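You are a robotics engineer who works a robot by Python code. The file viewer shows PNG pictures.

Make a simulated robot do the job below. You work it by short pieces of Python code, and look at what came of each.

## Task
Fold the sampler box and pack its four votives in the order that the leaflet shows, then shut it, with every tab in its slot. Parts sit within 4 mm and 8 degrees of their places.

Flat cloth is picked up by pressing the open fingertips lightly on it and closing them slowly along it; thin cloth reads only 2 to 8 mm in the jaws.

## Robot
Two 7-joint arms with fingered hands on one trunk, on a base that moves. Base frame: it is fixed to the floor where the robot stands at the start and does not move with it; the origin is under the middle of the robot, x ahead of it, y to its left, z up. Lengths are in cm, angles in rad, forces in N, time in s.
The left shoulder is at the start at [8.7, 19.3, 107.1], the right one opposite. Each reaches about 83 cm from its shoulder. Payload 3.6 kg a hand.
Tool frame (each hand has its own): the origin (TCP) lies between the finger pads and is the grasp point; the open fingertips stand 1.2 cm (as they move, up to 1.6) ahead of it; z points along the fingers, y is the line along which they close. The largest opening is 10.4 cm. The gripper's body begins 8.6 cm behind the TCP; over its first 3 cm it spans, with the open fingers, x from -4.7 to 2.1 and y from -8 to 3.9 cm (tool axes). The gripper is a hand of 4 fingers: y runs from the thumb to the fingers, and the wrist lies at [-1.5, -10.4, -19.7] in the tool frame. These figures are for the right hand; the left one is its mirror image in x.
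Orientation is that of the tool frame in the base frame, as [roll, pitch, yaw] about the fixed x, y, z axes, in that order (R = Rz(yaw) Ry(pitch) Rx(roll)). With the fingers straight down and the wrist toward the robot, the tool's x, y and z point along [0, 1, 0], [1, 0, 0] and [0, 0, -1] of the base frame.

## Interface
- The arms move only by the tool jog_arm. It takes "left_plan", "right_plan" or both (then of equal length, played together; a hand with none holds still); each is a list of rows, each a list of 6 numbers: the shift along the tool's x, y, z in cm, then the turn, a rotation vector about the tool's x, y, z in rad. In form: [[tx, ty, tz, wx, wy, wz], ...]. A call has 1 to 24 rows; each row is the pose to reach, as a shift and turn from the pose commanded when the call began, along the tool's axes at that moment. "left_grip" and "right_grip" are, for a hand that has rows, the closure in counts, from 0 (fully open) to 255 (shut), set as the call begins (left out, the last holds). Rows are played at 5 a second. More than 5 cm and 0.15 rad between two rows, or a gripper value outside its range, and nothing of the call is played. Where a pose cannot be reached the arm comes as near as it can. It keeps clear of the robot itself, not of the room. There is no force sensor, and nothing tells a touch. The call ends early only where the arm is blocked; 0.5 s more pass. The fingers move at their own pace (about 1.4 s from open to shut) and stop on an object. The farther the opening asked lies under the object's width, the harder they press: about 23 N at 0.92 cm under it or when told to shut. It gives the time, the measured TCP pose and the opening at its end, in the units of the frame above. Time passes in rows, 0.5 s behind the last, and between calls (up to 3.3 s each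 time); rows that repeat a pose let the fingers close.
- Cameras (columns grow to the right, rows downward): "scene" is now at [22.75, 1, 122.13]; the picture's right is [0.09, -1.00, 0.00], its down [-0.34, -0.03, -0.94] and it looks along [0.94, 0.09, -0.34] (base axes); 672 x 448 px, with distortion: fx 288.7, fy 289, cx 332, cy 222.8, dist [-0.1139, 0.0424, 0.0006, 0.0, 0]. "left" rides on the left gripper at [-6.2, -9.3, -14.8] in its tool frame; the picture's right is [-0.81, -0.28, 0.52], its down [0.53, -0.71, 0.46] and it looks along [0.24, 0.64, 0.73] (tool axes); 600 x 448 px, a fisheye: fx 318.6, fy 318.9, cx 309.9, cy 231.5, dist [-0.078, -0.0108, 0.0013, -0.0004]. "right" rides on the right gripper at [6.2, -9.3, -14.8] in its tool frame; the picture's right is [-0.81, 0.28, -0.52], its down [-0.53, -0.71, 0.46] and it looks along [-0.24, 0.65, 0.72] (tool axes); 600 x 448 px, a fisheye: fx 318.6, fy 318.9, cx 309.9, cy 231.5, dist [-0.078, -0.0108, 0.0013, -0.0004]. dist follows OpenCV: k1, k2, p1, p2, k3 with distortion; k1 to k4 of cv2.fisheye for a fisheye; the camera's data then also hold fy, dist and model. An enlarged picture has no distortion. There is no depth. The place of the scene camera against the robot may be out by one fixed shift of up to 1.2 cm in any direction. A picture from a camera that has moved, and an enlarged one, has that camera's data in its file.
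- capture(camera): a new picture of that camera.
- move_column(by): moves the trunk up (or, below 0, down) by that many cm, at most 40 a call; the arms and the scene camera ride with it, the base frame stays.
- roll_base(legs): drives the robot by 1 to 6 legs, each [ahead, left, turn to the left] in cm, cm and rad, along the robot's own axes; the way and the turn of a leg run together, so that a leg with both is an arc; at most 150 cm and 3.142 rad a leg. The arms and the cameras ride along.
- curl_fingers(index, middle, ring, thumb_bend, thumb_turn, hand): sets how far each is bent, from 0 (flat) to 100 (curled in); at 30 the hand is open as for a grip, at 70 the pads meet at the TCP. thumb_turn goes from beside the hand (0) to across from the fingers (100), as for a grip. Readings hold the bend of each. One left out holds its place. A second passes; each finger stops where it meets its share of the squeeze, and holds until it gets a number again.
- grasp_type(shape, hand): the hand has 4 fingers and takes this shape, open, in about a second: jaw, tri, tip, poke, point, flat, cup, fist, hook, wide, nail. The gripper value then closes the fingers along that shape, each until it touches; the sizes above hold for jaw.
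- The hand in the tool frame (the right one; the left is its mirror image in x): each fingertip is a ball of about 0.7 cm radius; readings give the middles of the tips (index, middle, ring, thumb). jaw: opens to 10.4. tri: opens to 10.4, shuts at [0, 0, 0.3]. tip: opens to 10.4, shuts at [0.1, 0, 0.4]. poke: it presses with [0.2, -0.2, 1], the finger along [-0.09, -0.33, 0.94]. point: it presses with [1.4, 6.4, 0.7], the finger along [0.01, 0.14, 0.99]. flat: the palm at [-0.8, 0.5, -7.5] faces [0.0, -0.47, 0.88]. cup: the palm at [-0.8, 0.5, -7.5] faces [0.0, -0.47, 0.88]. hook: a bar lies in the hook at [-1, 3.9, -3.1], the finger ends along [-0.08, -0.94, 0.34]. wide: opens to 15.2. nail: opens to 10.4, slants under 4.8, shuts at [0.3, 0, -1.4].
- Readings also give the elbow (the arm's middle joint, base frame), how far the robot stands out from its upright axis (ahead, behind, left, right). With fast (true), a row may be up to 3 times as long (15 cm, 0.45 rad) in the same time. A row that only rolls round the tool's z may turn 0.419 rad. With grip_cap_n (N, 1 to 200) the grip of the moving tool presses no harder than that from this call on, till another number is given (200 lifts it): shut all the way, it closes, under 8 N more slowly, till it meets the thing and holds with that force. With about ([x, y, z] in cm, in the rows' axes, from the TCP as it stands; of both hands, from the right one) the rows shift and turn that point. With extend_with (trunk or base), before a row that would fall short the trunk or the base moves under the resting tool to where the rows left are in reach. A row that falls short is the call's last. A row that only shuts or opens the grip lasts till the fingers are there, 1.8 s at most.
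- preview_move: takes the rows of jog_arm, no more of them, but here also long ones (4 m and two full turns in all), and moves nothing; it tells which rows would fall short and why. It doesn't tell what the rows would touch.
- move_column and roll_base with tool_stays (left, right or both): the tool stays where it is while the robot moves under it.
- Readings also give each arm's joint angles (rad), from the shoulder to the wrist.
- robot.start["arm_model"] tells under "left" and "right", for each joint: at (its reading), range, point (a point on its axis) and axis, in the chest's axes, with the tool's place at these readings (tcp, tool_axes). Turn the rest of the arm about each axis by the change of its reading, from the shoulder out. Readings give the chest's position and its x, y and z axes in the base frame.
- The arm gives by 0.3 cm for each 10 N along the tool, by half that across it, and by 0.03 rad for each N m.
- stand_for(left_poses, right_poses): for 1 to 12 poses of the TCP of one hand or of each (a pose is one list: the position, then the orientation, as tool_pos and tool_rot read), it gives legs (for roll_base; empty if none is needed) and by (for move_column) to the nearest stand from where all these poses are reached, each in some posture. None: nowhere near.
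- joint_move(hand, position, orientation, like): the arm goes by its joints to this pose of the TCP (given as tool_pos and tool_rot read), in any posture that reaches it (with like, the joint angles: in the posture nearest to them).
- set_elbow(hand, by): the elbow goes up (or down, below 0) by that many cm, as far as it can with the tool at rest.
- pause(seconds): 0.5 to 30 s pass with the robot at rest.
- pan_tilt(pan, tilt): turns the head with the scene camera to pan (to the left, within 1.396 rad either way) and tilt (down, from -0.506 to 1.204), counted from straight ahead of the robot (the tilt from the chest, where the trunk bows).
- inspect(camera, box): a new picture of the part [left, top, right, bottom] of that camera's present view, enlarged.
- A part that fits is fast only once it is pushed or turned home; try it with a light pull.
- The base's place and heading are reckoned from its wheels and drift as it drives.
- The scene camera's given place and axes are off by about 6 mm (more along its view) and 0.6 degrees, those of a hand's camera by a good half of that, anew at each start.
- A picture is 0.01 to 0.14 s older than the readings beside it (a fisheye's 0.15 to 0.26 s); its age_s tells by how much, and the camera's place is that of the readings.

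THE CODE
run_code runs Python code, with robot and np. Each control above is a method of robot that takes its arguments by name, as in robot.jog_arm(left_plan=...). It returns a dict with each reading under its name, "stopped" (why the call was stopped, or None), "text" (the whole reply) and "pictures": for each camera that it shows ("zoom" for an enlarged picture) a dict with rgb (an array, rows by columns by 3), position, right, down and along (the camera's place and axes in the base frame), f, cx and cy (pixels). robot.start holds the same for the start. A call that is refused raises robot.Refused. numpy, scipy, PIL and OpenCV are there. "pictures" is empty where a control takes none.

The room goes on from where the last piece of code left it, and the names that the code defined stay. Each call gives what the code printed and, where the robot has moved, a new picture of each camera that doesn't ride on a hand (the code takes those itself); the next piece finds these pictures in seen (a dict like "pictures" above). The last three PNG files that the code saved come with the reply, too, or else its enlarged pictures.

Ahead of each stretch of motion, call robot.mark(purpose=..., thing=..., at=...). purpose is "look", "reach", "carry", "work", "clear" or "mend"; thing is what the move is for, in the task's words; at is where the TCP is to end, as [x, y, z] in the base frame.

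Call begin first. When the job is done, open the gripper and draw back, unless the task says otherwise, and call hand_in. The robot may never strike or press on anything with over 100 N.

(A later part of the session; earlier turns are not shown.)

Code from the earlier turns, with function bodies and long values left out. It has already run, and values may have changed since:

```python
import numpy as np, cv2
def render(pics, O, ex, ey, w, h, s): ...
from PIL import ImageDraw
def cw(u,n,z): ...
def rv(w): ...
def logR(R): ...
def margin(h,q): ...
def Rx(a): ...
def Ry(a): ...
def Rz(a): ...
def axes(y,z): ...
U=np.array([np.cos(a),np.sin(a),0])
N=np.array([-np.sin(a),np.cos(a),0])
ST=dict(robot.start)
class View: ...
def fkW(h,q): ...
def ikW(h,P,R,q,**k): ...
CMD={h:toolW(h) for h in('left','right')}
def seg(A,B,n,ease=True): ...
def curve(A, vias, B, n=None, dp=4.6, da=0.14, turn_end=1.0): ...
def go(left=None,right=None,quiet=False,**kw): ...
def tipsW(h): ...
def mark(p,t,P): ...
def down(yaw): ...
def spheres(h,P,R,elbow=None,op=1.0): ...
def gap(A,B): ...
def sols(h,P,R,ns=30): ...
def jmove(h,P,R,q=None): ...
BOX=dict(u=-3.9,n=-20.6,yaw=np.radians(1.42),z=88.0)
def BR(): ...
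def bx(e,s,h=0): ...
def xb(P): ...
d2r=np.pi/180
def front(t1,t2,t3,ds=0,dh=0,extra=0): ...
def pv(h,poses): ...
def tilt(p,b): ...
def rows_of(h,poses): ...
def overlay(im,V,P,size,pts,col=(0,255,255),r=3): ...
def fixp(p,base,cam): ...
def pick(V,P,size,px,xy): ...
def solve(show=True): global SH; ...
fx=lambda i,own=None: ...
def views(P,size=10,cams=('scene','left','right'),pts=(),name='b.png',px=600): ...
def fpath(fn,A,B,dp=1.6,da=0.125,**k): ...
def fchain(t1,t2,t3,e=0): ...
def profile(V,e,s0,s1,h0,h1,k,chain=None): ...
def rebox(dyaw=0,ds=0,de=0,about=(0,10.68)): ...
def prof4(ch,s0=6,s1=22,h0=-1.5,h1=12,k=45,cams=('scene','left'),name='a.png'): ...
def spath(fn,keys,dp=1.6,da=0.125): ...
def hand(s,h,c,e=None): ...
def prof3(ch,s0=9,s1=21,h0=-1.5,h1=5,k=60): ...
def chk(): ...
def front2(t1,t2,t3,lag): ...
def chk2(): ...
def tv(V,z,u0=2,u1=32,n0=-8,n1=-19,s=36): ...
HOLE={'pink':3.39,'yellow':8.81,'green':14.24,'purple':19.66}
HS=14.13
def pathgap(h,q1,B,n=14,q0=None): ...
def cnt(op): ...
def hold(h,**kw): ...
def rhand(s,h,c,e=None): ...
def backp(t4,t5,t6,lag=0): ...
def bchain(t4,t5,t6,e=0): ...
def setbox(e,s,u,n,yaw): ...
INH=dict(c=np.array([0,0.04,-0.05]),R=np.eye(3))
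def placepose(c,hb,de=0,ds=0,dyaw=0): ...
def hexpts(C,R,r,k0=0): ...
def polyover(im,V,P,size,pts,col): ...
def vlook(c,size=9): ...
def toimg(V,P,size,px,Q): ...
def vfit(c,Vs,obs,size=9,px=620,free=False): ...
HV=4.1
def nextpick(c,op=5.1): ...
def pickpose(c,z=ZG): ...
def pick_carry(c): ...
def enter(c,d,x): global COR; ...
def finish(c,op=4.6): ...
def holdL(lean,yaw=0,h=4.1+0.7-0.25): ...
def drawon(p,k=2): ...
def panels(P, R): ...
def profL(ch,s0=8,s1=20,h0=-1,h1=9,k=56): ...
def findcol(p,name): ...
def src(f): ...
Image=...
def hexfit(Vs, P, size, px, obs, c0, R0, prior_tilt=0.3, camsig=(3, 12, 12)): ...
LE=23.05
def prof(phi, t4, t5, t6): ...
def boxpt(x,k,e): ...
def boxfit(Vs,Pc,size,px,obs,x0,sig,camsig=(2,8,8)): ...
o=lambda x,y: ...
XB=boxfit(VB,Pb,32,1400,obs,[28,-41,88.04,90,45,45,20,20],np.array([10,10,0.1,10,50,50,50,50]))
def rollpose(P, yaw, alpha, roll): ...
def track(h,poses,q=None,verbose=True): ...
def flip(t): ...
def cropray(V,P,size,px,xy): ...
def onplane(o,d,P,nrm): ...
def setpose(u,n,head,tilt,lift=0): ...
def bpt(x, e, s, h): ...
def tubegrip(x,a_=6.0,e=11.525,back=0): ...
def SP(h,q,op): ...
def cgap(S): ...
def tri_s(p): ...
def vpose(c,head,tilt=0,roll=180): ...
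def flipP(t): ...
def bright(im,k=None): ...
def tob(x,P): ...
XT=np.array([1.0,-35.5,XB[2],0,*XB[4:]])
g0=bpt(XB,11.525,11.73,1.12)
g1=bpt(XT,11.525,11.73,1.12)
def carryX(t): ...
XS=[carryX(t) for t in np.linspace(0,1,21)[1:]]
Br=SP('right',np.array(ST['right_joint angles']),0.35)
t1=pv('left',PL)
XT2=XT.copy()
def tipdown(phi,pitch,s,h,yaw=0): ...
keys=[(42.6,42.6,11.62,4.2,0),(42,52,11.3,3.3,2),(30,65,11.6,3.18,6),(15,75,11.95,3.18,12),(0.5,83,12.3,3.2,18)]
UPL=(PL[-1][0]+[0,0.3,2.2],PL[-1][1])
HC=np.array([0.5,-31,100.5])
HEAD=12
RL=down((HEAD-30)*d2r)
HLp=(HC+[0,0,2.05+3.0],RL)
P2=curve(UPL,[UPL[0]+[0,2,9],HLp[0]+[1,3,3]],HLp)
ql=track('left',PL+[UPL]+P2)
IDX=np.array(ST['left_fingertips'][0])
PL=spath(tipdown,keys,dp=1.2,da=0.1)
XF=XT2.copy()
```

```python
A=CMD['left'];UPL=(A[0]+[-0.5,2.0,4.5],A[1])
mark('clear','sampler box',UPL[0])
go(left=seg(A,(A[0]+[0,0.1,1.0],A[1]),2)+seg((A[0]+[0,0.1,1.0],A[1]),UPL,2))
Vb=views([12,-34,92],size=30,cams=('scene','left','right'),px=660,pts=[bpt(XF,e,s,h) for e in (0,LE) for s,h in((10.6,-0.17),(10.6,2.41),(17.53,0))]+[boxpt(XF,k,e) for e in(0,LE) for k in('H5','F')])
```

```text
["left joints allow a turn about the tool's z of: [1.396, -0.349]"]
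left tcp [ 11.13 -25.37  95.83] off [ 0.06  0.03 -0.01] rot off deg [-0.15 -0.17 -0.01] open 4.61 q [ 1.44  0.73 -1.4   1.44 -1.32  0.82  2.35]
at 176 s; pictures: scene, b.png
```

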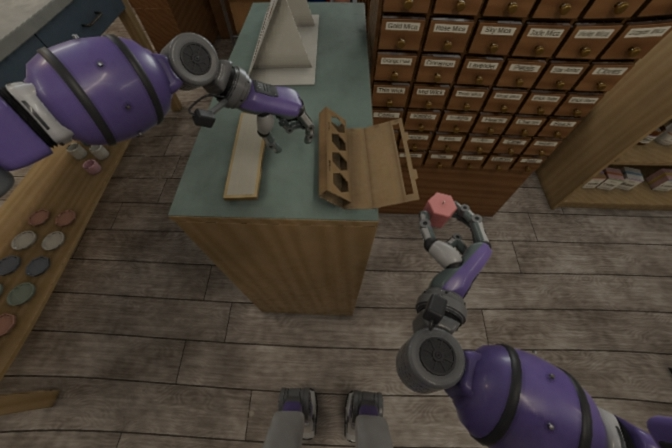

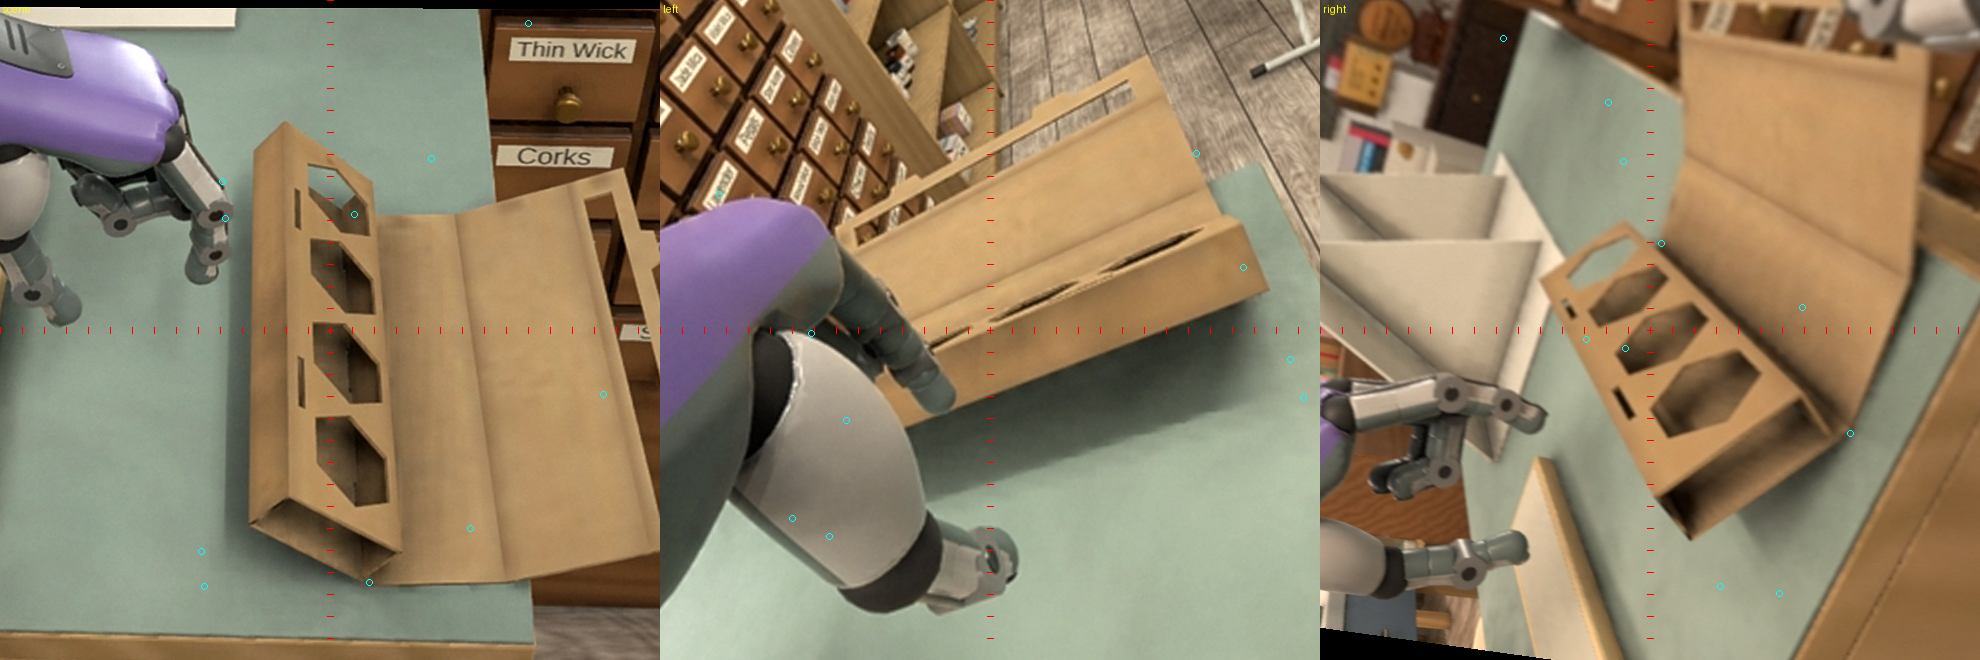

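```python
XT2[3]=2.0
def boxcloud(x):
    P=prof(*x[4:8]);ch=['H3','H2','H1','H4','H5','H6','F'];out=[]
    for k0,k1 in zip(ch,ch[1:]):
        for t in np.linspace(0,1,6):
            for e in np.linspace(0,LE,24):out.append(np.r_[boxpt(x,k0,e)*(1-t)+boxpt(x,k1,e)*t,0.1])
    return np.array(out)
BC=boxcloud(XT2)
HC=np.array([2.5,-25,98.5]);HEAD=25
HR=vpose(HC,HEAD);RL=down((HEAD-30)*d2r);HLp=(HC+[0,0,2.05+3.0],RL)
A=CMD['right'];PR=curve(A,[A[0]+[0,8,2],HR[0]+[-3,-6,1.5]],HR);qr=track('right',PR);print(pv('right',PR),len(PR))
print(min(gap(tri_s(p),BC)[0] for p in PR))
ss=sols('left',*HLp,20);print([(q.round(2),round(margin('left',q),2)) for q in ss[:4]])
Br=SP('right',qr[-1],0.35)
for q in ss[:4]:print(gap(SP('left',q,0.5),Br))
q0=np.array(ST['left_joint angles'])
for Pv,Rv in [(HLp[0]+[2,2,1],RL),(np.array([9,-22,104.]),down(-35*d2r)@Ry(-0.2))]:
    qv,e=ikW('left',Pv,Rv,[1.1,0.6,-1.0,1.7,0.6,-1.2,0.9],center=1.0);print(qv,e)
    print([ (fkW('left',q0*(1-t)+qv*t)[0].round(0),gap(SP('left',q0*(1-t)+qv*t,0.5),BC)[0],cgap(SP('left',q0*(1-t)+qv*t,0.5))) for t in np.linspace(0,1,7)])
```

```text
max err 0.0 min margin 0.29 max step 0.3 end q [ 0.36 -0.07 -1.05  1.66  1.79  1.3  -0.32]
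every row is in reach 8
4.4
[(array([ 1.66,  0.82, -1.54,  2.22,  0.79, -1.42,  1.37]), np.float64(0.29)), (array([ 1.82,  0.81, -1.72,  2.22, -2.32,  1.33, -1.69]), np.float64(0.29)), (array([-0.9 ,  2.46,  0.94,  2.22,  0.88, -1.07,  1.7 ]), np.float64(0.11)), (array([ 0.61, -0.39, -0.04,  2.22,  2.78,  1.89,  2.87]), np.float64(0.01))]
(np.float64(3.0), 9, 10)
(np.float64(3.0), 9, 10)
(np.float64(3.0), 9, 10)
(np.float64(-5.5), 22, 18)
[ 1.66  0.86 -1.49  2.16  0.84 -1.37  1.27] 1.0843926831806033e-15
[(array([ 11., -26.,  96.]), np.float64(1.3), np.float64(6.4)), (array([ 13., -33., 105.]), np.float64(7.7), np.float64(14.1)), (array([ 15., -35., 113.]), np.float64(14.8), np.float64(21.3)), (array([ 18., -34., 116.]), np.float64(18.3), np.float64(24.8)), (array([ 18., -31., 115.]), np.float64(17.1), np.float64(23.6)), (array([ 13., -27., 110.]), np.float64(13.7), np.float64(19.3)), (array([  5., -23., 105.]), np.float64(12.1), np.float64(15.5))]
[ 1.37  0.88 -1.09  1.77  1.35 -1.06  0.25] 8.282021878580179e-16
[(array([ 11., -26.,  96.]), np.float64(1.3), np.float64(6.4)), (array([ 14., -31., 105.]), np.float64(8.0), np.float64(13.8)), (array([ 19., -31., 112.]), np.float64(14.3), np.float64(20.6)), (array([ 23., -27., 115.]), np.float64(17.5), np.float64(23.0)), (array([ 23., -23., 112.]), np.float64(17.1), np.float64(20.7)), (array([ 19., -21., 107.]), np.float64(15.1), np.float64(16.7)), (array([  9., -22., 104.]), np.float64(10.9), np.float64(14.4))]
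at 176 s; pictures: scene
```

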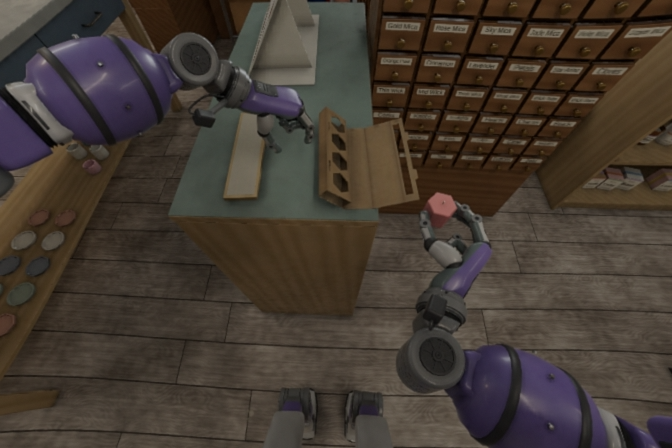

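```python
Pv=HLp[0]+[2,2,1.5];qv,e=ikW('left',Pv,RL,[1.66,0.86,-1.49,2.16,0.84,-1.37,1.27],center=1.0)
mark('mend','pink votive',HLp[0]-[0,0,3.2])
jmove('left',Pv,RL,qv)
PL=[CMD['left']]*4+seg(CMD['left'],(HLp[0]+[0,0,0.5],RL),4)
go(left=PL,right=PR,left_grip=cnt(5.3));print(ST['left_fingertips'],ST['right_fingertips'])
Vs=views(HC,size=10,name='b.png')
```

```text
left tcp [  4.44 -22.85 104.88] off [-0.06  0.15 -0.17] rot off deg [ 0.05 -0.04  0.02] open 4.61 q [ 1.67  0.86 -1.48  2.17  0.84 -1.39  1.27]
["left joints allow a turn about the tool's z of: [4.014, -1.745]", "right joints allow a turn about the tool's z of: [0.524, -3.84]"]
left tcp [  2.45 -24.99 103.97] off [-0.05  0.01 -0.08] rot off deg [ 0.04 -0.15  0.02] open 5.18 q [ 1.62  0.81 -1.47  2.23  0.78 -1.46  1.35]
right tcp [  2.19 -25.3   98.38] off [-0.02  0.06 -0.03] rot off deg [-0.13  0.14 -0.05] open 3.48 q [ 0.49  0.   -1.2   1.66  1.92  1.46 -0.27]
[[-0.01, 3.27, 0.39], [0.9, -0.47, -4.83], [2.53, -0.68, -5.56], [0.01, -3.39, 0.32]] [[0.94, 2.3, 0.37], [-0.96, 2.35, 0.37], [-2.5, -0.46, -6.58], [0.17, -2.66, 0.37]]
at 181 s; pictures: scene, b.png
```

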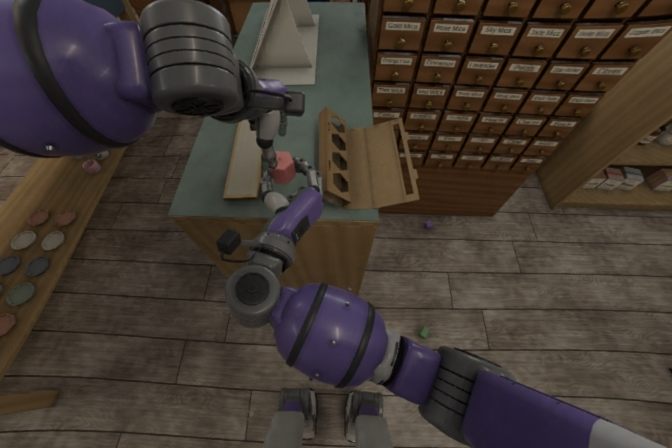

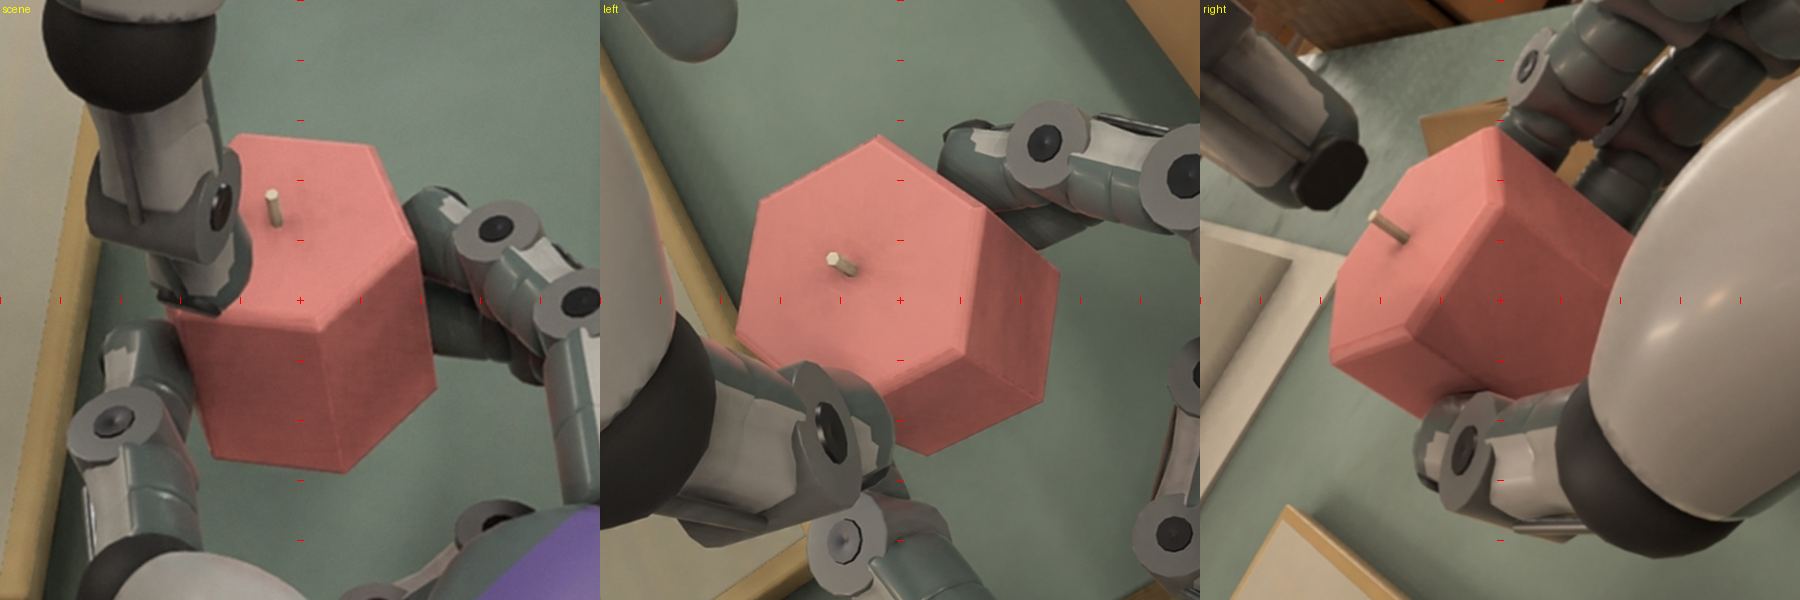

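```python
obs=[(0,'t',xy) for xy in[(239,135),(374,146),(416,243),(321,331),(178,320)]]+[(0,'b',xy) for xy in[(213,457),(344,473),(437,386)]]+[(1,'t',xy) for xy in[(278,135),(387,208),(366,353),(160,202),(137,335)]]+[(1,'b',xy) for xy in[(459,271),(443,401),(329,456)]]+[(2,'t',xy) for xy in[(288,127),(301,203),(211,335),(133,361)]]
cH,RH_=hexfit(Vs,HC,10,600,obs,HC,Rz(25*d2r),camsig=(4,6,10))
def topgrip(c,Rv,yaw_rel=-30,dz=0.15):
    # left tip pinch at the wick end, along the votive's axis
    R=Rv@down(yaw_rel*d2r);return c+Rv@[0,0,HV/2-dz]-R@[0,-0.04,0],R
GLp=topgrip(cH,RH_);print(GLp[0],np.degrees(logR(GLp[1]@RL.T)))
```

```text
cost 11.5 c [  2.49 -24.93  98.44] axis [-0.01 -0.01  1.  ] corner dir [0.91 0.43 0.01] 25.166445894854437 cam [-4.11  0.14  6.36 -0.53 -6.76 -4.42]
[[ 1. -1.  1. -1.  2. -0.  1. -0.  2. -2. -2.  1. -1.  1.  1. -1.  4. -0.  0. -3.]
 [ 2.  2.  2.  1. -2. -2. -3. -1.  0. -3. -0.  0.  4. -0. -1.  1. -2.  0.  0.  2.]]
[  2.51 -24.95 100.34] [ 0.38 -0.39  0.17]
at 181 s; pictures: none, as the robot has not moved
```

```python
mark('reach','pink votive',GLp[0])
go(left=seg(CMD['left'],GLp,4))
hold('left',left_grip=255,grip_cap_n=10)
print(ST['right_fingertips'],ST['right_opening'])
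Vs=views(HC,size=10,name='b.png')
```

```text
["left joints allow a turn about the tool's z of: [4.014, -1.745]"]
left tcp [  2.43 -24.84 100.37] off [-0.08  0.11  0.03] rot off deg [-0.33  0.35 -0.14] open 5.18 q [ 1.54  0.81 -1.51  2.2   0.68 -1.41  1.36]
left tcp [  2.47 -24.83 100.41] off [-0.04  0.12  0.07] rot off deg [-0.34  0.24 -0.14] open 3.57 q [ 1.54  0.81 -1.51  2.2   0.68 -1.41  1.36]
[[-0.02, 2.52, 0.4], [0.84, -0.43, -5.02], [2.51, -0.68, -5.77], [-0.03, -2.5, 0.27]] 183.5
[[0.94, 2.3, 0.37], [-0.96, 2.35, 0.37], [-2.5, -0.46, -6.58], [0.17, -2.66, 0.37]] 3.48
at 184 s; pictures: scene, b.png
```

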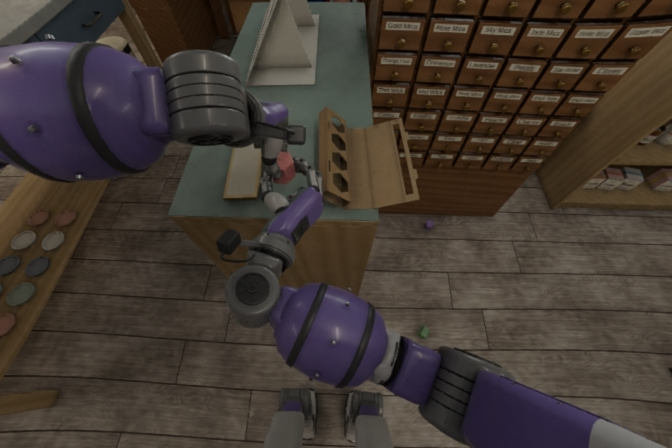

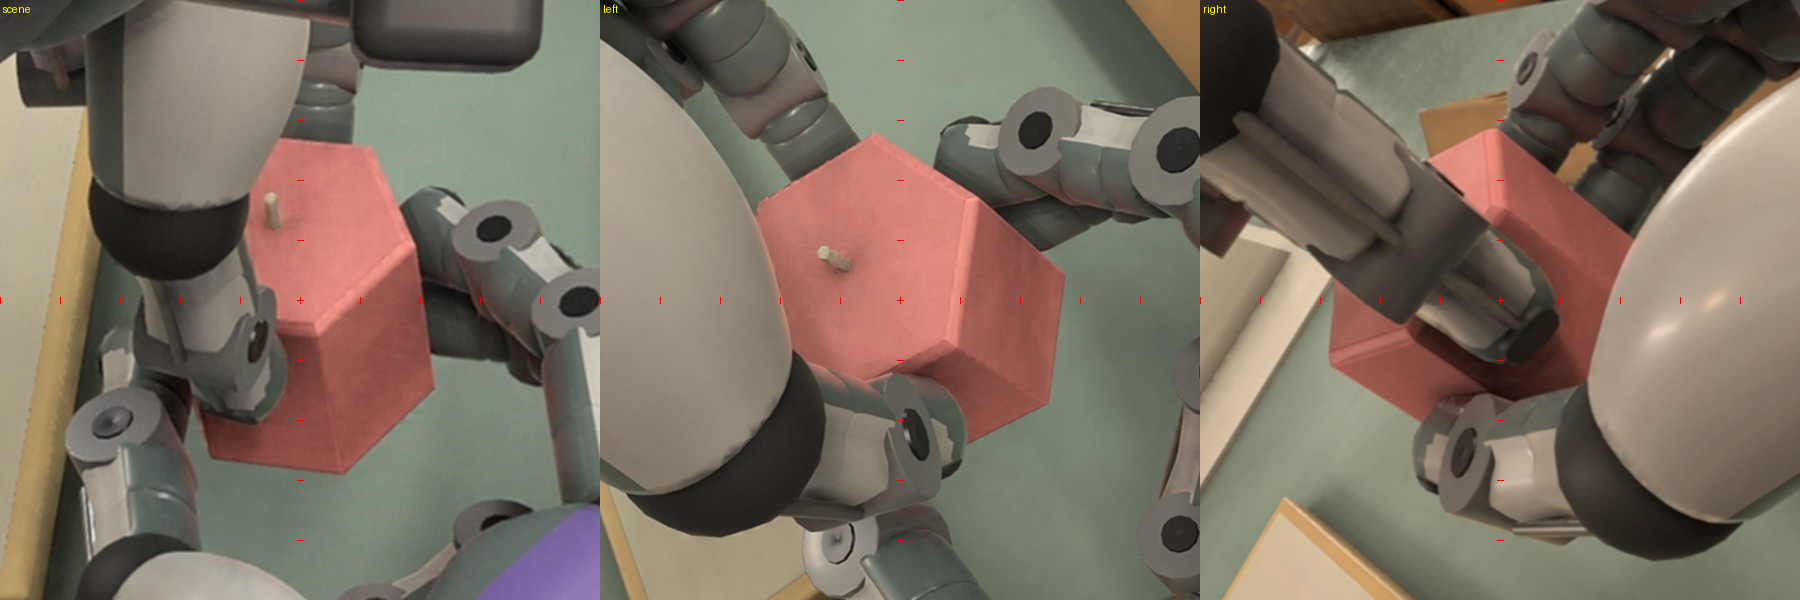

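```python
def prop(phi,off=0,e=0.55,x0=XT2):
    x=x0.copy();x[4]=phi;A_=boxpt(x,'H5',e);B_=boxpt(x,'H6',e);d=(B_-A_)/6.17
    nrm=np.cross(Rz(x[3]*d2r)@[1,0,0],d);nrm*=-np.sign(nrm[2])
    R=Rz(10*d2r)@Ry(10*d2r)@axes([0,-1,0],[1,0,0]);return A_+d*4.6+nrm*(1.5+off)-R@[0,0,0.35],R
print(prop(42.6,1.0)[0],prop(0)[0])
A=CMD['right'];bk=(A[0]-A[1]@[0,0,4.5],A[1]);E0=prop(42.6,1.0);E00=(E0[0]-E0[1]@[0,0,4.0],E0[1])
p1=seg(A,bk,2);p2=curve(bk,[bk[0]+[-5,-5,-1],E00[0]+[-3,0,2]],E00,n=9)+seg(E00,E0,2)
p3=[prop(f,o) for f,o in[(42.6,0.3),(38,0),(31,0),(24,0),(17,0),(10,0),(5,0),(1.5,0),(-0.5,0)]]
qr=track('right',p1+p2+p3);print(pv('right',p1+p2+p3))
def tri_o(p,op): return np.delete(spheres('right',*p,None,op),[4,5,7,8],0)
print(np.array([gap(tri_o(p,0.4 if i<5 else 0.1),BC)[0] for i,p in enumerate(p1+p2)]),np.array([cgap(tri_o(p,0.4 if i<5 else 0.1)) for i,p in enumerate(p1+p2+p3)]))
```

```text
[  1.75 -46.82  87.67] [  1.63 -43.34  95.52]
max err 0.0 min margin 0.37 max step 0.19 end q [ 0.11  0.11 -0.72  1.9   1.75  1.22 -0.3 ]
every row is in reach
[5.2 5.2 4.7 4.5 5.5 6.  6.4 4.7 3.6 3.1 2.8 1.6 1.1] [ 9.1 10.4 10.2  9.7  8.7  7.2  5.5  3.8  2.8  2.8  2.7  1.5  0.9  0.8  1.3  2.3  3.3  4.4  5.4  6.1  6.5  6.8]
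at 184 s; pictures: scene
```

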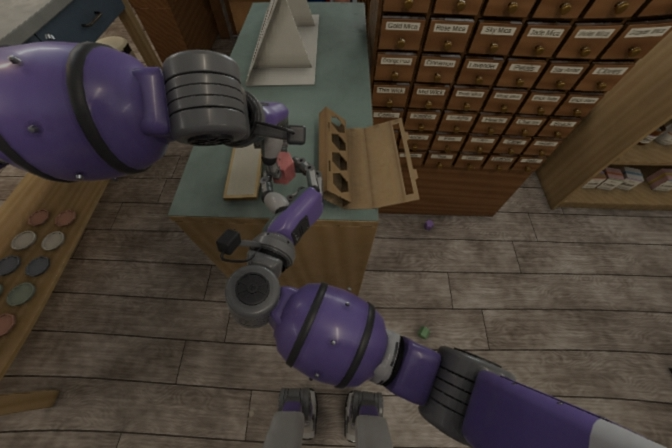

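```python
def prop(phi,off=0,e=0.75,x0=XT2):
    x=x0.copy();x[4]=phi;A_=boxpt(x,'H5',e);B_=boxpt(x,'H6',e);d=(B_-A_)/6.17
    nrm=np.cross(Rz(x[3]*d2r)@[1,0,0],d);nrm*=-np.sign(nrm[2])
    R=Rz(22*d2r)@Ry(5*d2r)@axes([0,-1,0],[1,0,0]);return A_+d*4.6+nrm*(1.5+off)-R@[0,0,0.35],R
E0=prop(42.6,1.0);E00=(E0[0]-E0[1]@[0,0,4.0],E0[1])
p1=seg(A,bk,2);p2=curve(bk,[bk[0]+[-5,-5,-1],E00[0]+[-3,0,2]],E00,n=9)+seg(E00,E0,2)
p3=[prop(f,o) for f,o in[(42.6,0.3),(38,0),(31,0),(24,0),(17,0),(10,0),(5,0),(1.5,0),(-0.5,0)]]
t1=pv('right',p1+p2+p3);print(t1)
print(np.array([gap(tri_o(p,0.4 if i<5 else 0.1),BC)[0] for i,p in enumerate(p1+p2)]),np.array([cgap(tri_o(p,0.4 if i<5 else 0.1)) for i,p in enumerate(p1+p2+p3)]))
if 'every' in t1:
    mark('reach','lid of the sampler box',E0[0])
    hold('right',right_grip=cnt(5.5))
    go(right=p1+p2[:2],quiet=True)
    mark('work','prop the sampler box on its base',p3[-1][0])
    go(right=p2[2:]+p3,right_grip=cnt(0.4));print(ST['right_fingertips'],ST['left_fingertips'])
    Vb=views([12,-34,92],size=30,cams=('scene','left','right'),px=660,pts=[bpt(XF,e,s,h) for e in (0,LE) for s,h in((10.6,-0.17),(10.6,2.41),(17.53,0))]+[boxpt(XF,k,e) for e in(0,LE) for k in('H5','F')])
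```

```text
every row is in reach
[5.2 5.2 4.7 4.4 5.3 6.  6.  4.1 3.1 2.9 2.7 1.6 1.2] [ 9.1 10.4 10.2  9.7  8.6  7.   5.2  3.5  3.1  3.5  3.5  2.5  1.5  1.3  1.6  2.4  3.3  4.2  5.2  5.9  6.4  6.6]
right tcp [  2.21 -25.28  98.38] off [ 0.01  0.09 -0.03] rot off deg [-0.14  0.13  0.12] open 5.42 q [ 0.49  0.   -1.2   1.66  1.92  1.45 -0.28]
[[0.91, 3.34, 0.34], [-0.98, 3.42, 0.38], [-2.45, -0.69, -5.53], [-0.08, -3.47, 0.3]] 184.9
["right joints allow a turn about the tool's z of: [0.873, -2.967]"]
["right joints allow a turn about the tool's z of: [1.047, -6.283]"]
right tcp [  1.79 -43.47  95.67] off [-0.05 -0.13  0.12] rot off deg [-0.02 -0.04  0.08] open 0.41 q [ 0.41  0.51 -1.13  1.93  1.98  1.4  -0.02]
[[0.91, 0.89, 0.4], [-0.91, 0.89, 0.39], [-2.5, -0.71, -5.56], [-0.02, -0.97, 0.28]] [[0.13, 2.47, 0.42], [0.96, -0.19, -5.75], [2.54, -0.39, -6.63], [0.13, -2.5, 0.3]]
at 190 s; pictures: scene, b.png
```

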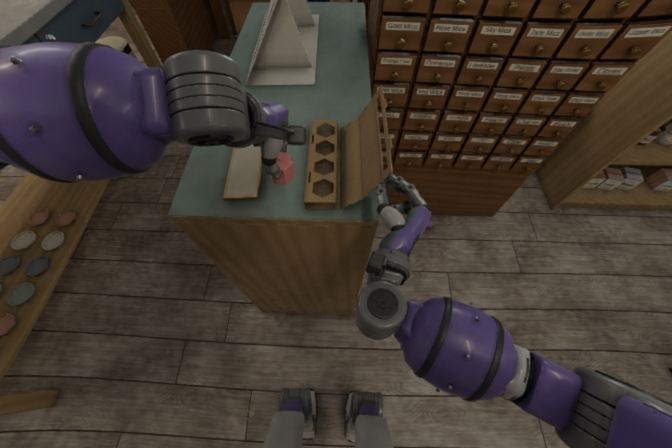

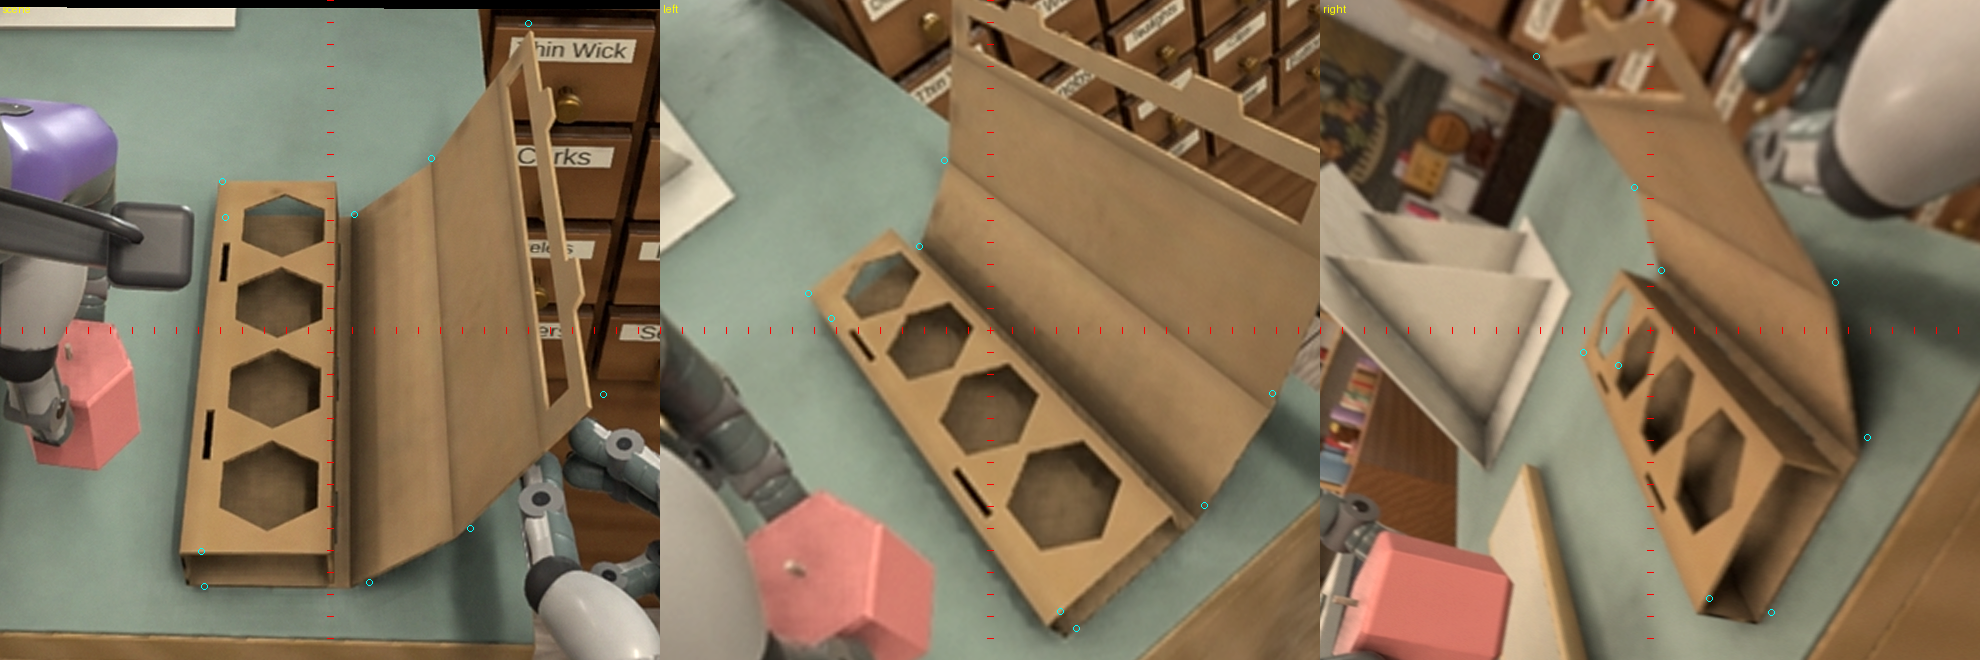

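```python
from scipy.optimize import minimize
from scipy.ndimage import gaussian_filter, map_coordinates
def deckedges(holes):
    E=[]
    for c in holes:
        pts=[np.array([HOLE[c]+2.385*np.cos(t),HS+2.385*np.sin(t)]) for t in np.arange(7)*np.pi/3]
        for p,q in zip(pts,pts[1:]):
            nr=np.array([HOLE[c],HS])-(p+q)/2;nr/=np.linalg.norm(nr)
            E+=[np.r_[p+(q-p)*t,nr] for t in np.linspace(0.15,0.85,8)]
    return np.array(E)
def deckfit(holes=('pink','yellow','green','purple'),cam='scene',name='a.png',rng_=0.5,apply=True):
    V=View(cam);c=bx(11.5,HS,2.41)
    for e in (2,8,14,21):V.zoom(cw(*bx(e,HS,2.41)),56 if cam=='scene' else 70)
    u1,n0,s=c[0]+15,c[1]+7,40;im=render(V.all(),cw(u1,n0,c[2]),-N,-U,14,30,s);g=im.astype(float).mean(2);E=deckedges(holes)
    def pix(x,e,s_):
        Q=c+np.array([x[0],x[1],0])+np.c_[e-11.5,-(s_-HS),0*e]@Rz(BOX['yaw']+x[2]*d2r).T;return np.array([(u1-Q[:,0])*s-.5,(n0-Q[:,1])*s-.5])
    def sc(x,G,d): return -np.mean(np.sqrt(np.maximum(0,map_coordinates(G,pix(x,E[:,0]-d*E[:,2],E[:,1]-d*E[:,3]),order=1)-map_coordinates(G,pix(x,E[:,0]+d*E[:,2],E[:,1]+d*E[:,3]),order=1))+4))
    G=gaussian_filter(g,4);x=min(([a_,b_,y_] for a_ in np.arange(-rng_,rng_+.01,0.2) for b_ in np.arange(-rng_,rng_+.01,0.2) for y_ in(-2,-1,0,1,2)),key=lambda x:sc(x,G,0.15))
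    for sg,d in((3,0.1),(1.2,0.05)):
        G=gaussian_filter(g,sg);x=minimize(sc,x,args=(G,d),method='Nelder-Mead',options=dict(initial_simplex=np.array(x)+np.vstack([np.zeros(3),np.diag([0.08,0.08,0.4])]))).x
    I=Image.fromarray(im);D=ImageDraw.Draw(I)
    ex=np.array([[0,10.6],[LE,10.6],[0,16.8],[LE,16.8]]+[[e,s_] for e in(4.7,7.5,15.5,18.3) for s_ in(11.14,11.52)]+[[HOLE[k]+2.385*np.cos(t),HS+2.385*np.sin(t)] for k in HOLE for t in np.arange(6)*np.pi/3])
    for y_,x_ in pix(x,ex[:,0],ex[:,1]).T:D.ellipse([x_-3,y_-3,x_+3,y_+3],outline=(0,255,255))
    I.rotate(-90,expand=True).save(name)
    if apply:setbox(11.5,HS,c[0]+x[0],c[1]+x[1],np.degrees(BOX['yaw'])+x[2])
    print('shift',x,'yaw',np.degrees(BOX['yaw']),'e0 front',bx(0,10.68));return x
setbox(0,17.53,1.2,-35.1,0.3)
deckfit()
```

```text
shift [-0.26  0.08  0.58] yaw 0.8780086063599473 e0 front [  0.87 -28.29  88.12]
at 190 s; pictures: a.png
```

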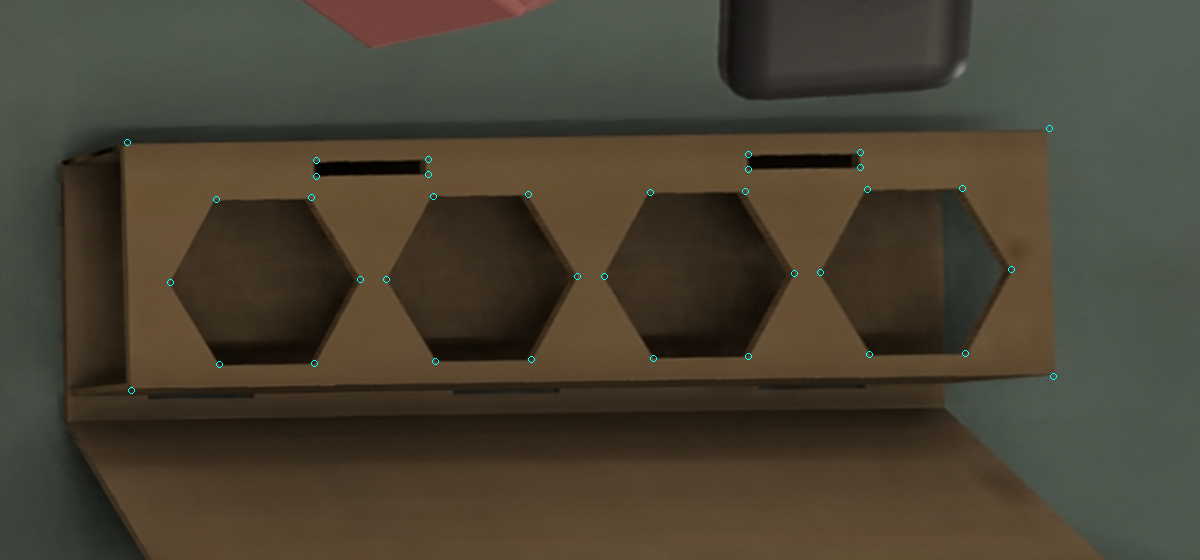

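```python
INH['c']=np.array([0.05,0.02,-0.13])
Hv=placepose('pink',3.1,0.16,-0.03,-0.3);A=CMD['left']
PL=curve(A,[Hv[0]+[0,1,5]],Hv,dp=2.5);ql=track('left',PL);print(pv('left',PL))
Br=tri_o(CMD['right'],0.05);g=min(gap(SP('left',q,0.35),Br)[0] for q in ql);print(g)
if g>2:
    mark('carry','pink votive',placepose('pink',0.15)[0])
    go(left=PL);print(ST['left_fingertips'])
    Vs=vlook('pink')
```

```text
max err 0.0 min margin 0.35 max step 0.12 end q [ 1.35  0.67 -1.41  1.97  0.69 -1.13  0.87]
every row is in reach
8.4
["left joints allow a turn about the tool's z of: [3.491, -2.269]"]
left tcp [  4.44 -31.59  95.26] off [0.01 0.09 0.07] rot off deg [0.05 0.21 0.15] open 3.39 q [ 1.5   0.67 -1.59  1.97  0.71 -1.05  0.98]
[[0.13, 2.47, 0.42], [0.96, -0.19, -5.75], [2.54, -0.39, -6.63], [0.13, -2.5, 0.3]]
at 192 s; pictures: scene, b.png
```

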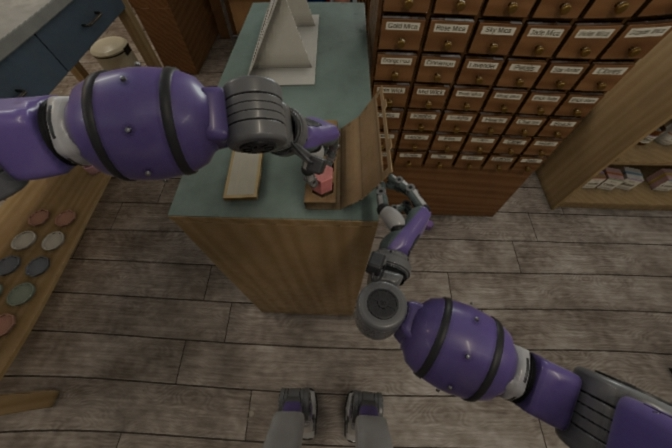

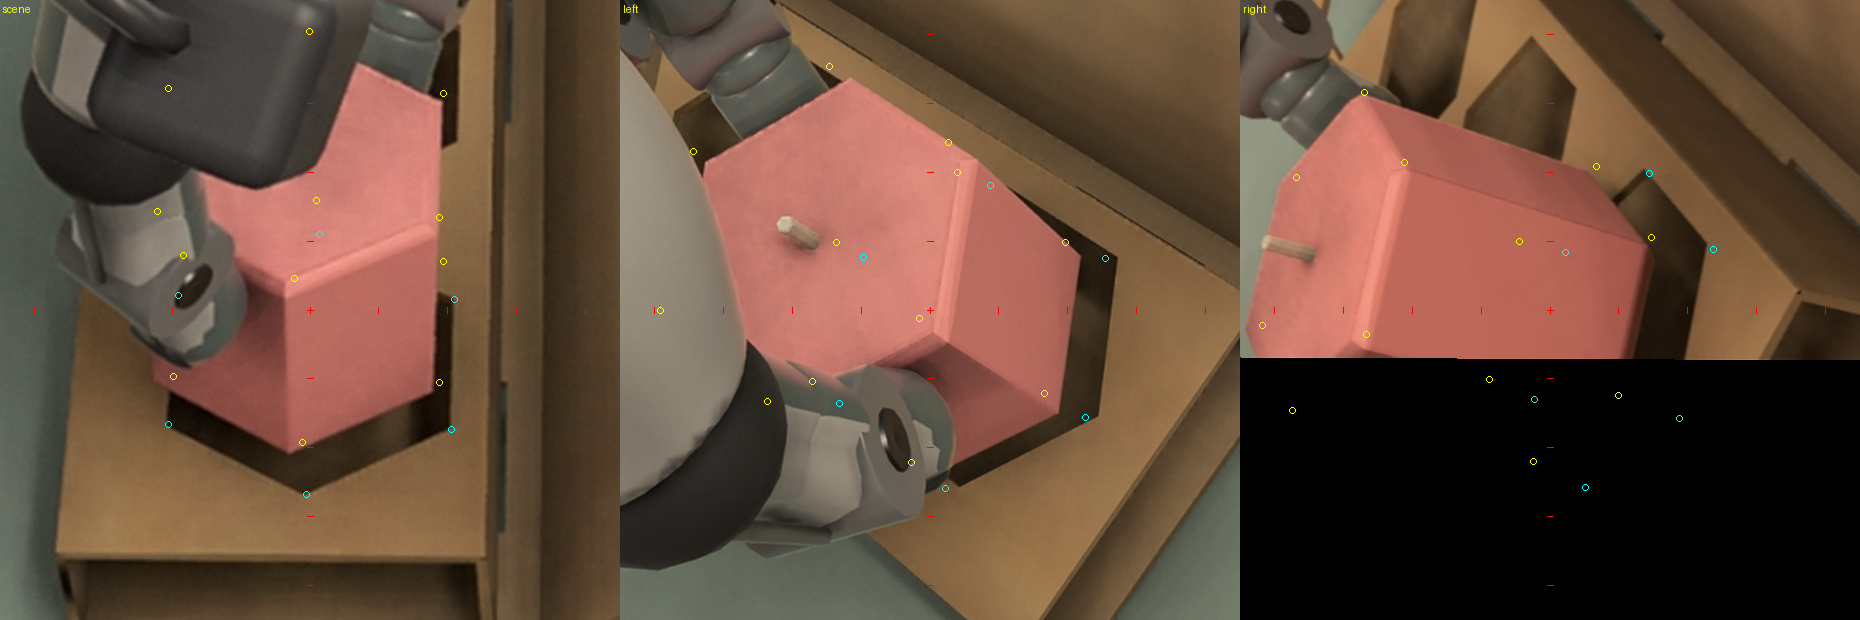

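```python
obs=[(0,'h',(168,426)),(0,'h',(305,494)),(0,'h',(450,430)),(0,'h',(453,300)),(0,'b',(154,380)),(0,'b',(290,452)),(0,'b',(433,391)),(0,'t',(286,296)),(0,'t',(438,233)),(0,'t',(442,101)),
(1,'h',(497,258)),(1,'h',(478,417)),(1,'h',(339,486)),(1,'b',(460,256)),(1,'b',(439,412)),(1,'t',(357,159)),(1,'t',(328,342)),(1,'t',(231,78)),(1,'t',(86,162)),(1,'w',(193,241)),
(2,'h',(407,172)),(2,'h',(466,244)),(2,'b',(403,243)),(2,'t',(168,168)),(2,'t',(127,96)),(2,'t',(126,349)),(2,'w',(75,254))]
d,x=vfit('pink',Vs,obs)
```

```text
cost 17.8 bottom vs hole (e,s), h [ 0.12 -0.21  3.1 ] tilt/yaw deg [ 1.3  -2.08 -0.09] R,H [2.3  4.09] hole shift [ 0.03 -0.02] 0.12 cam [ 0.54  0.99 15.52  2.15 -5.42 -4.51]
at 192 s; pictures: none, as the robot has not moved
```

```python
def mkins(c,x,h='left',k=0.85):
    # returns pose(hb): fitted votive moved on to the fitted hole, bottom at height hb
    Pc,Rc=CMD[h];bot=Pc+Rc@INH['c']+Rc@[0,0,HV]+x[:3]
    D=Rz(x[10])@rv(-k*x[3:6])
    return lambda hb,de=0,ds=0:(bx(HOLE[c]+x[8]+de,HS+x[9]+ds,hb)+D@(Pc-bot),D@Rc)
INS=mkins('pink',x)
go(left=seg(CMD['left'],INS(2.75),2)+seg(INS(2.75),INS(1.6),4));print(ST['left_fingertips'])
Vs=vlook('pink')
```

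```text
["left joints allow a turn about the tool's z of: [3.316, -2.443]"]
left tcp [  4.57 -31.89  93.73] off [ 0.14 -0.07  0.03] rot off deg [ 0.35 -0.19 -0.06] open 3.39 q [ 1.49  0.67 -1.61  1.93  0.72 -1.    0.98]
[[0.13, 2.47, 0.42], [0.96, -0.19, -5.75], [2.54, -0.39, -6.63], [0.13, -2.5, 0.3]]
at 193 s; pictures: scene, b.png
```

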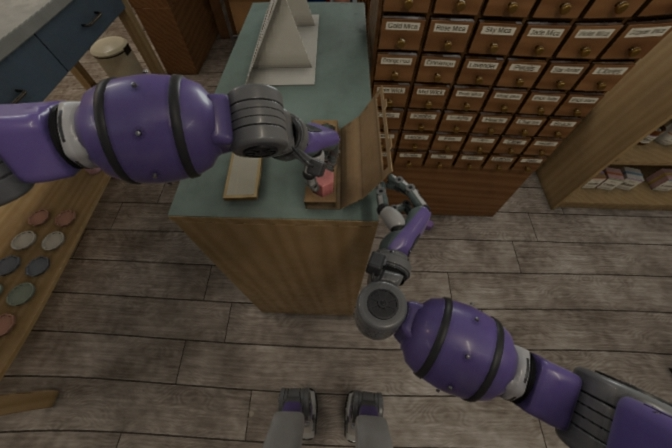

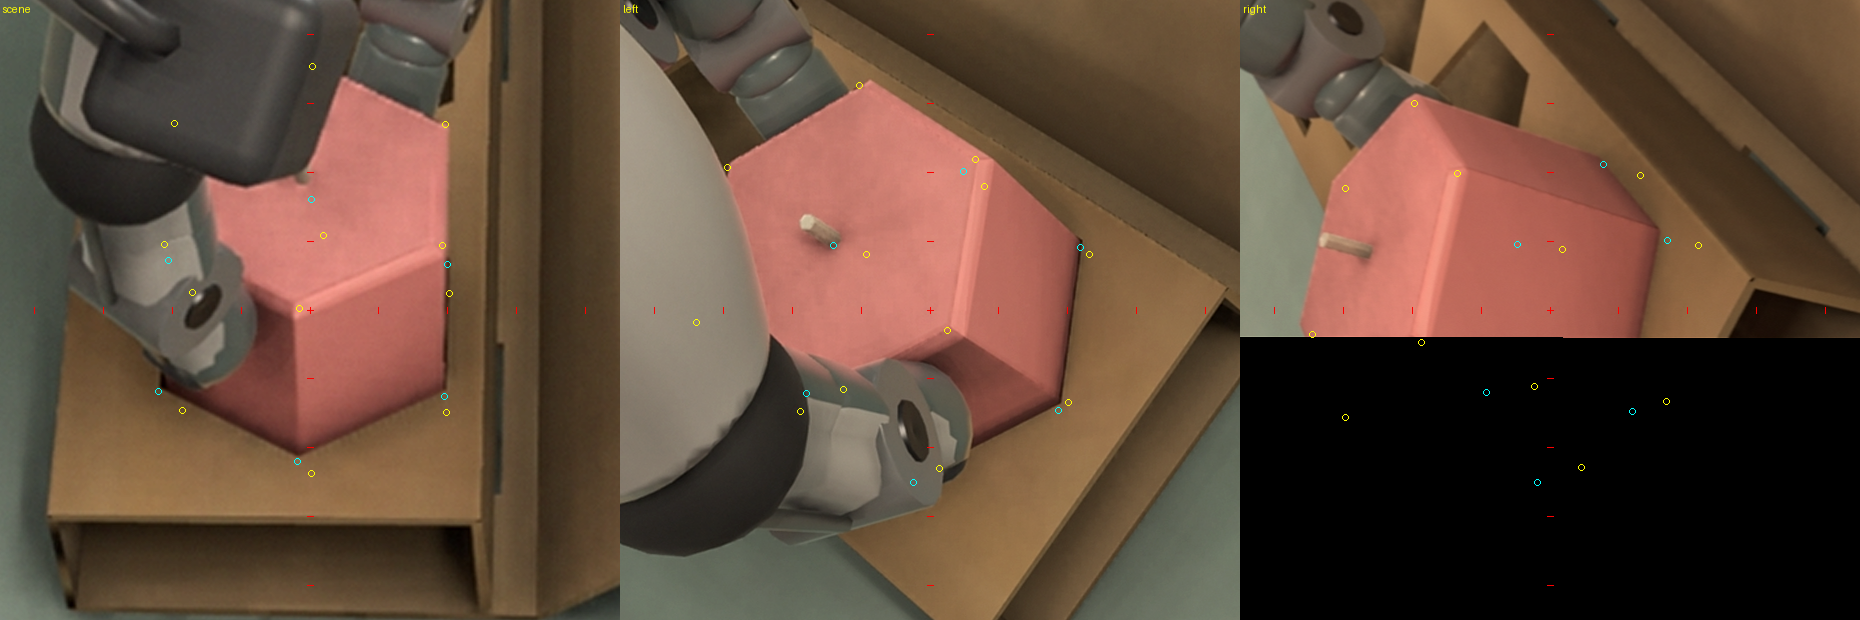

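```python
go(left=seg(CMD['left'],INS(0.15),3))
mark('clear','pink votive',INS(0.15)[0]+[0,0,6])
hold('left',left_grip=cnt(4.7))
A=CMD['left'];B=CMD['right'];print(ST['left_fingertips'])
up=(A[0]+[0,0,2.8],A[1])
go(left=seg(A,up,2)+seg(up,(A[0]+[-1,3,7],A[1]),2),right=seg(B,(B[0]+[-1,-1.5,-1.5],B[1]),2)+seg((B[0]+[-1,-1.5,-1.5],B[1]),(B[0]+[-6,-4,-1],B[1]),2))
Vs=views(bx(4,HS,3),size=12)
```

```text
["left joints allow a turn about the tool's z of: [3.316, -2.443]"]
left tcp [  4.51 -31.86  92.09] off [ 0.08 -0.04 -0.16] rot off deg [ 0.35 -0.19 -0.06] open 3.39 q [ 1.46  0.66 -1.62  1.9   0.69 -0.98  0.98]
left tcp [  4.51 -31.86  92.09] off [ 0.08 -0.04 -0.16] rot off deg [ 0.22 -0.18 -0.11] open 4.68 q [ 1.46  0.66 -1.62  1.9   0.69 -0.98  0.98]
[[-0.05, 3.09, 0.37], [0.88, -0.43, -4.77], [2.5, -0.75, -5.59], [-0.14, -3.14, 0.33]] 195.7
[[-0.05, 3.09, 0.37], [0.88, -0.43, -4.77], [2.5, -0.75, -5.59], [-0.14, -3.14, 0.33]]
["left joints allow a turn about the tool's z of: [3.491, -2.269]", "right joints allow a turn about the tool's z of: [1.222, -6.283]"]
left tcp [  3.46 -28.89  99.15] off [ 0.03 -0.07 -0.1 ] rot off deg [ 0.05 -0.02 -0.06] open 4.7 q [ 1.58  0.79 -1.57  2.06  0.86 -1.06  0.93]
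right tcp [ -4.1  -47.38  94.64] off [ 0.06 -0.04  0.09] rot off deg [-0.21  0.07  0.14] open 0.41 q [ 0.28  0.67 -1.16  2.05  1.89  1.45  0.08]
at 197 s; pictures: scene, b.png
```

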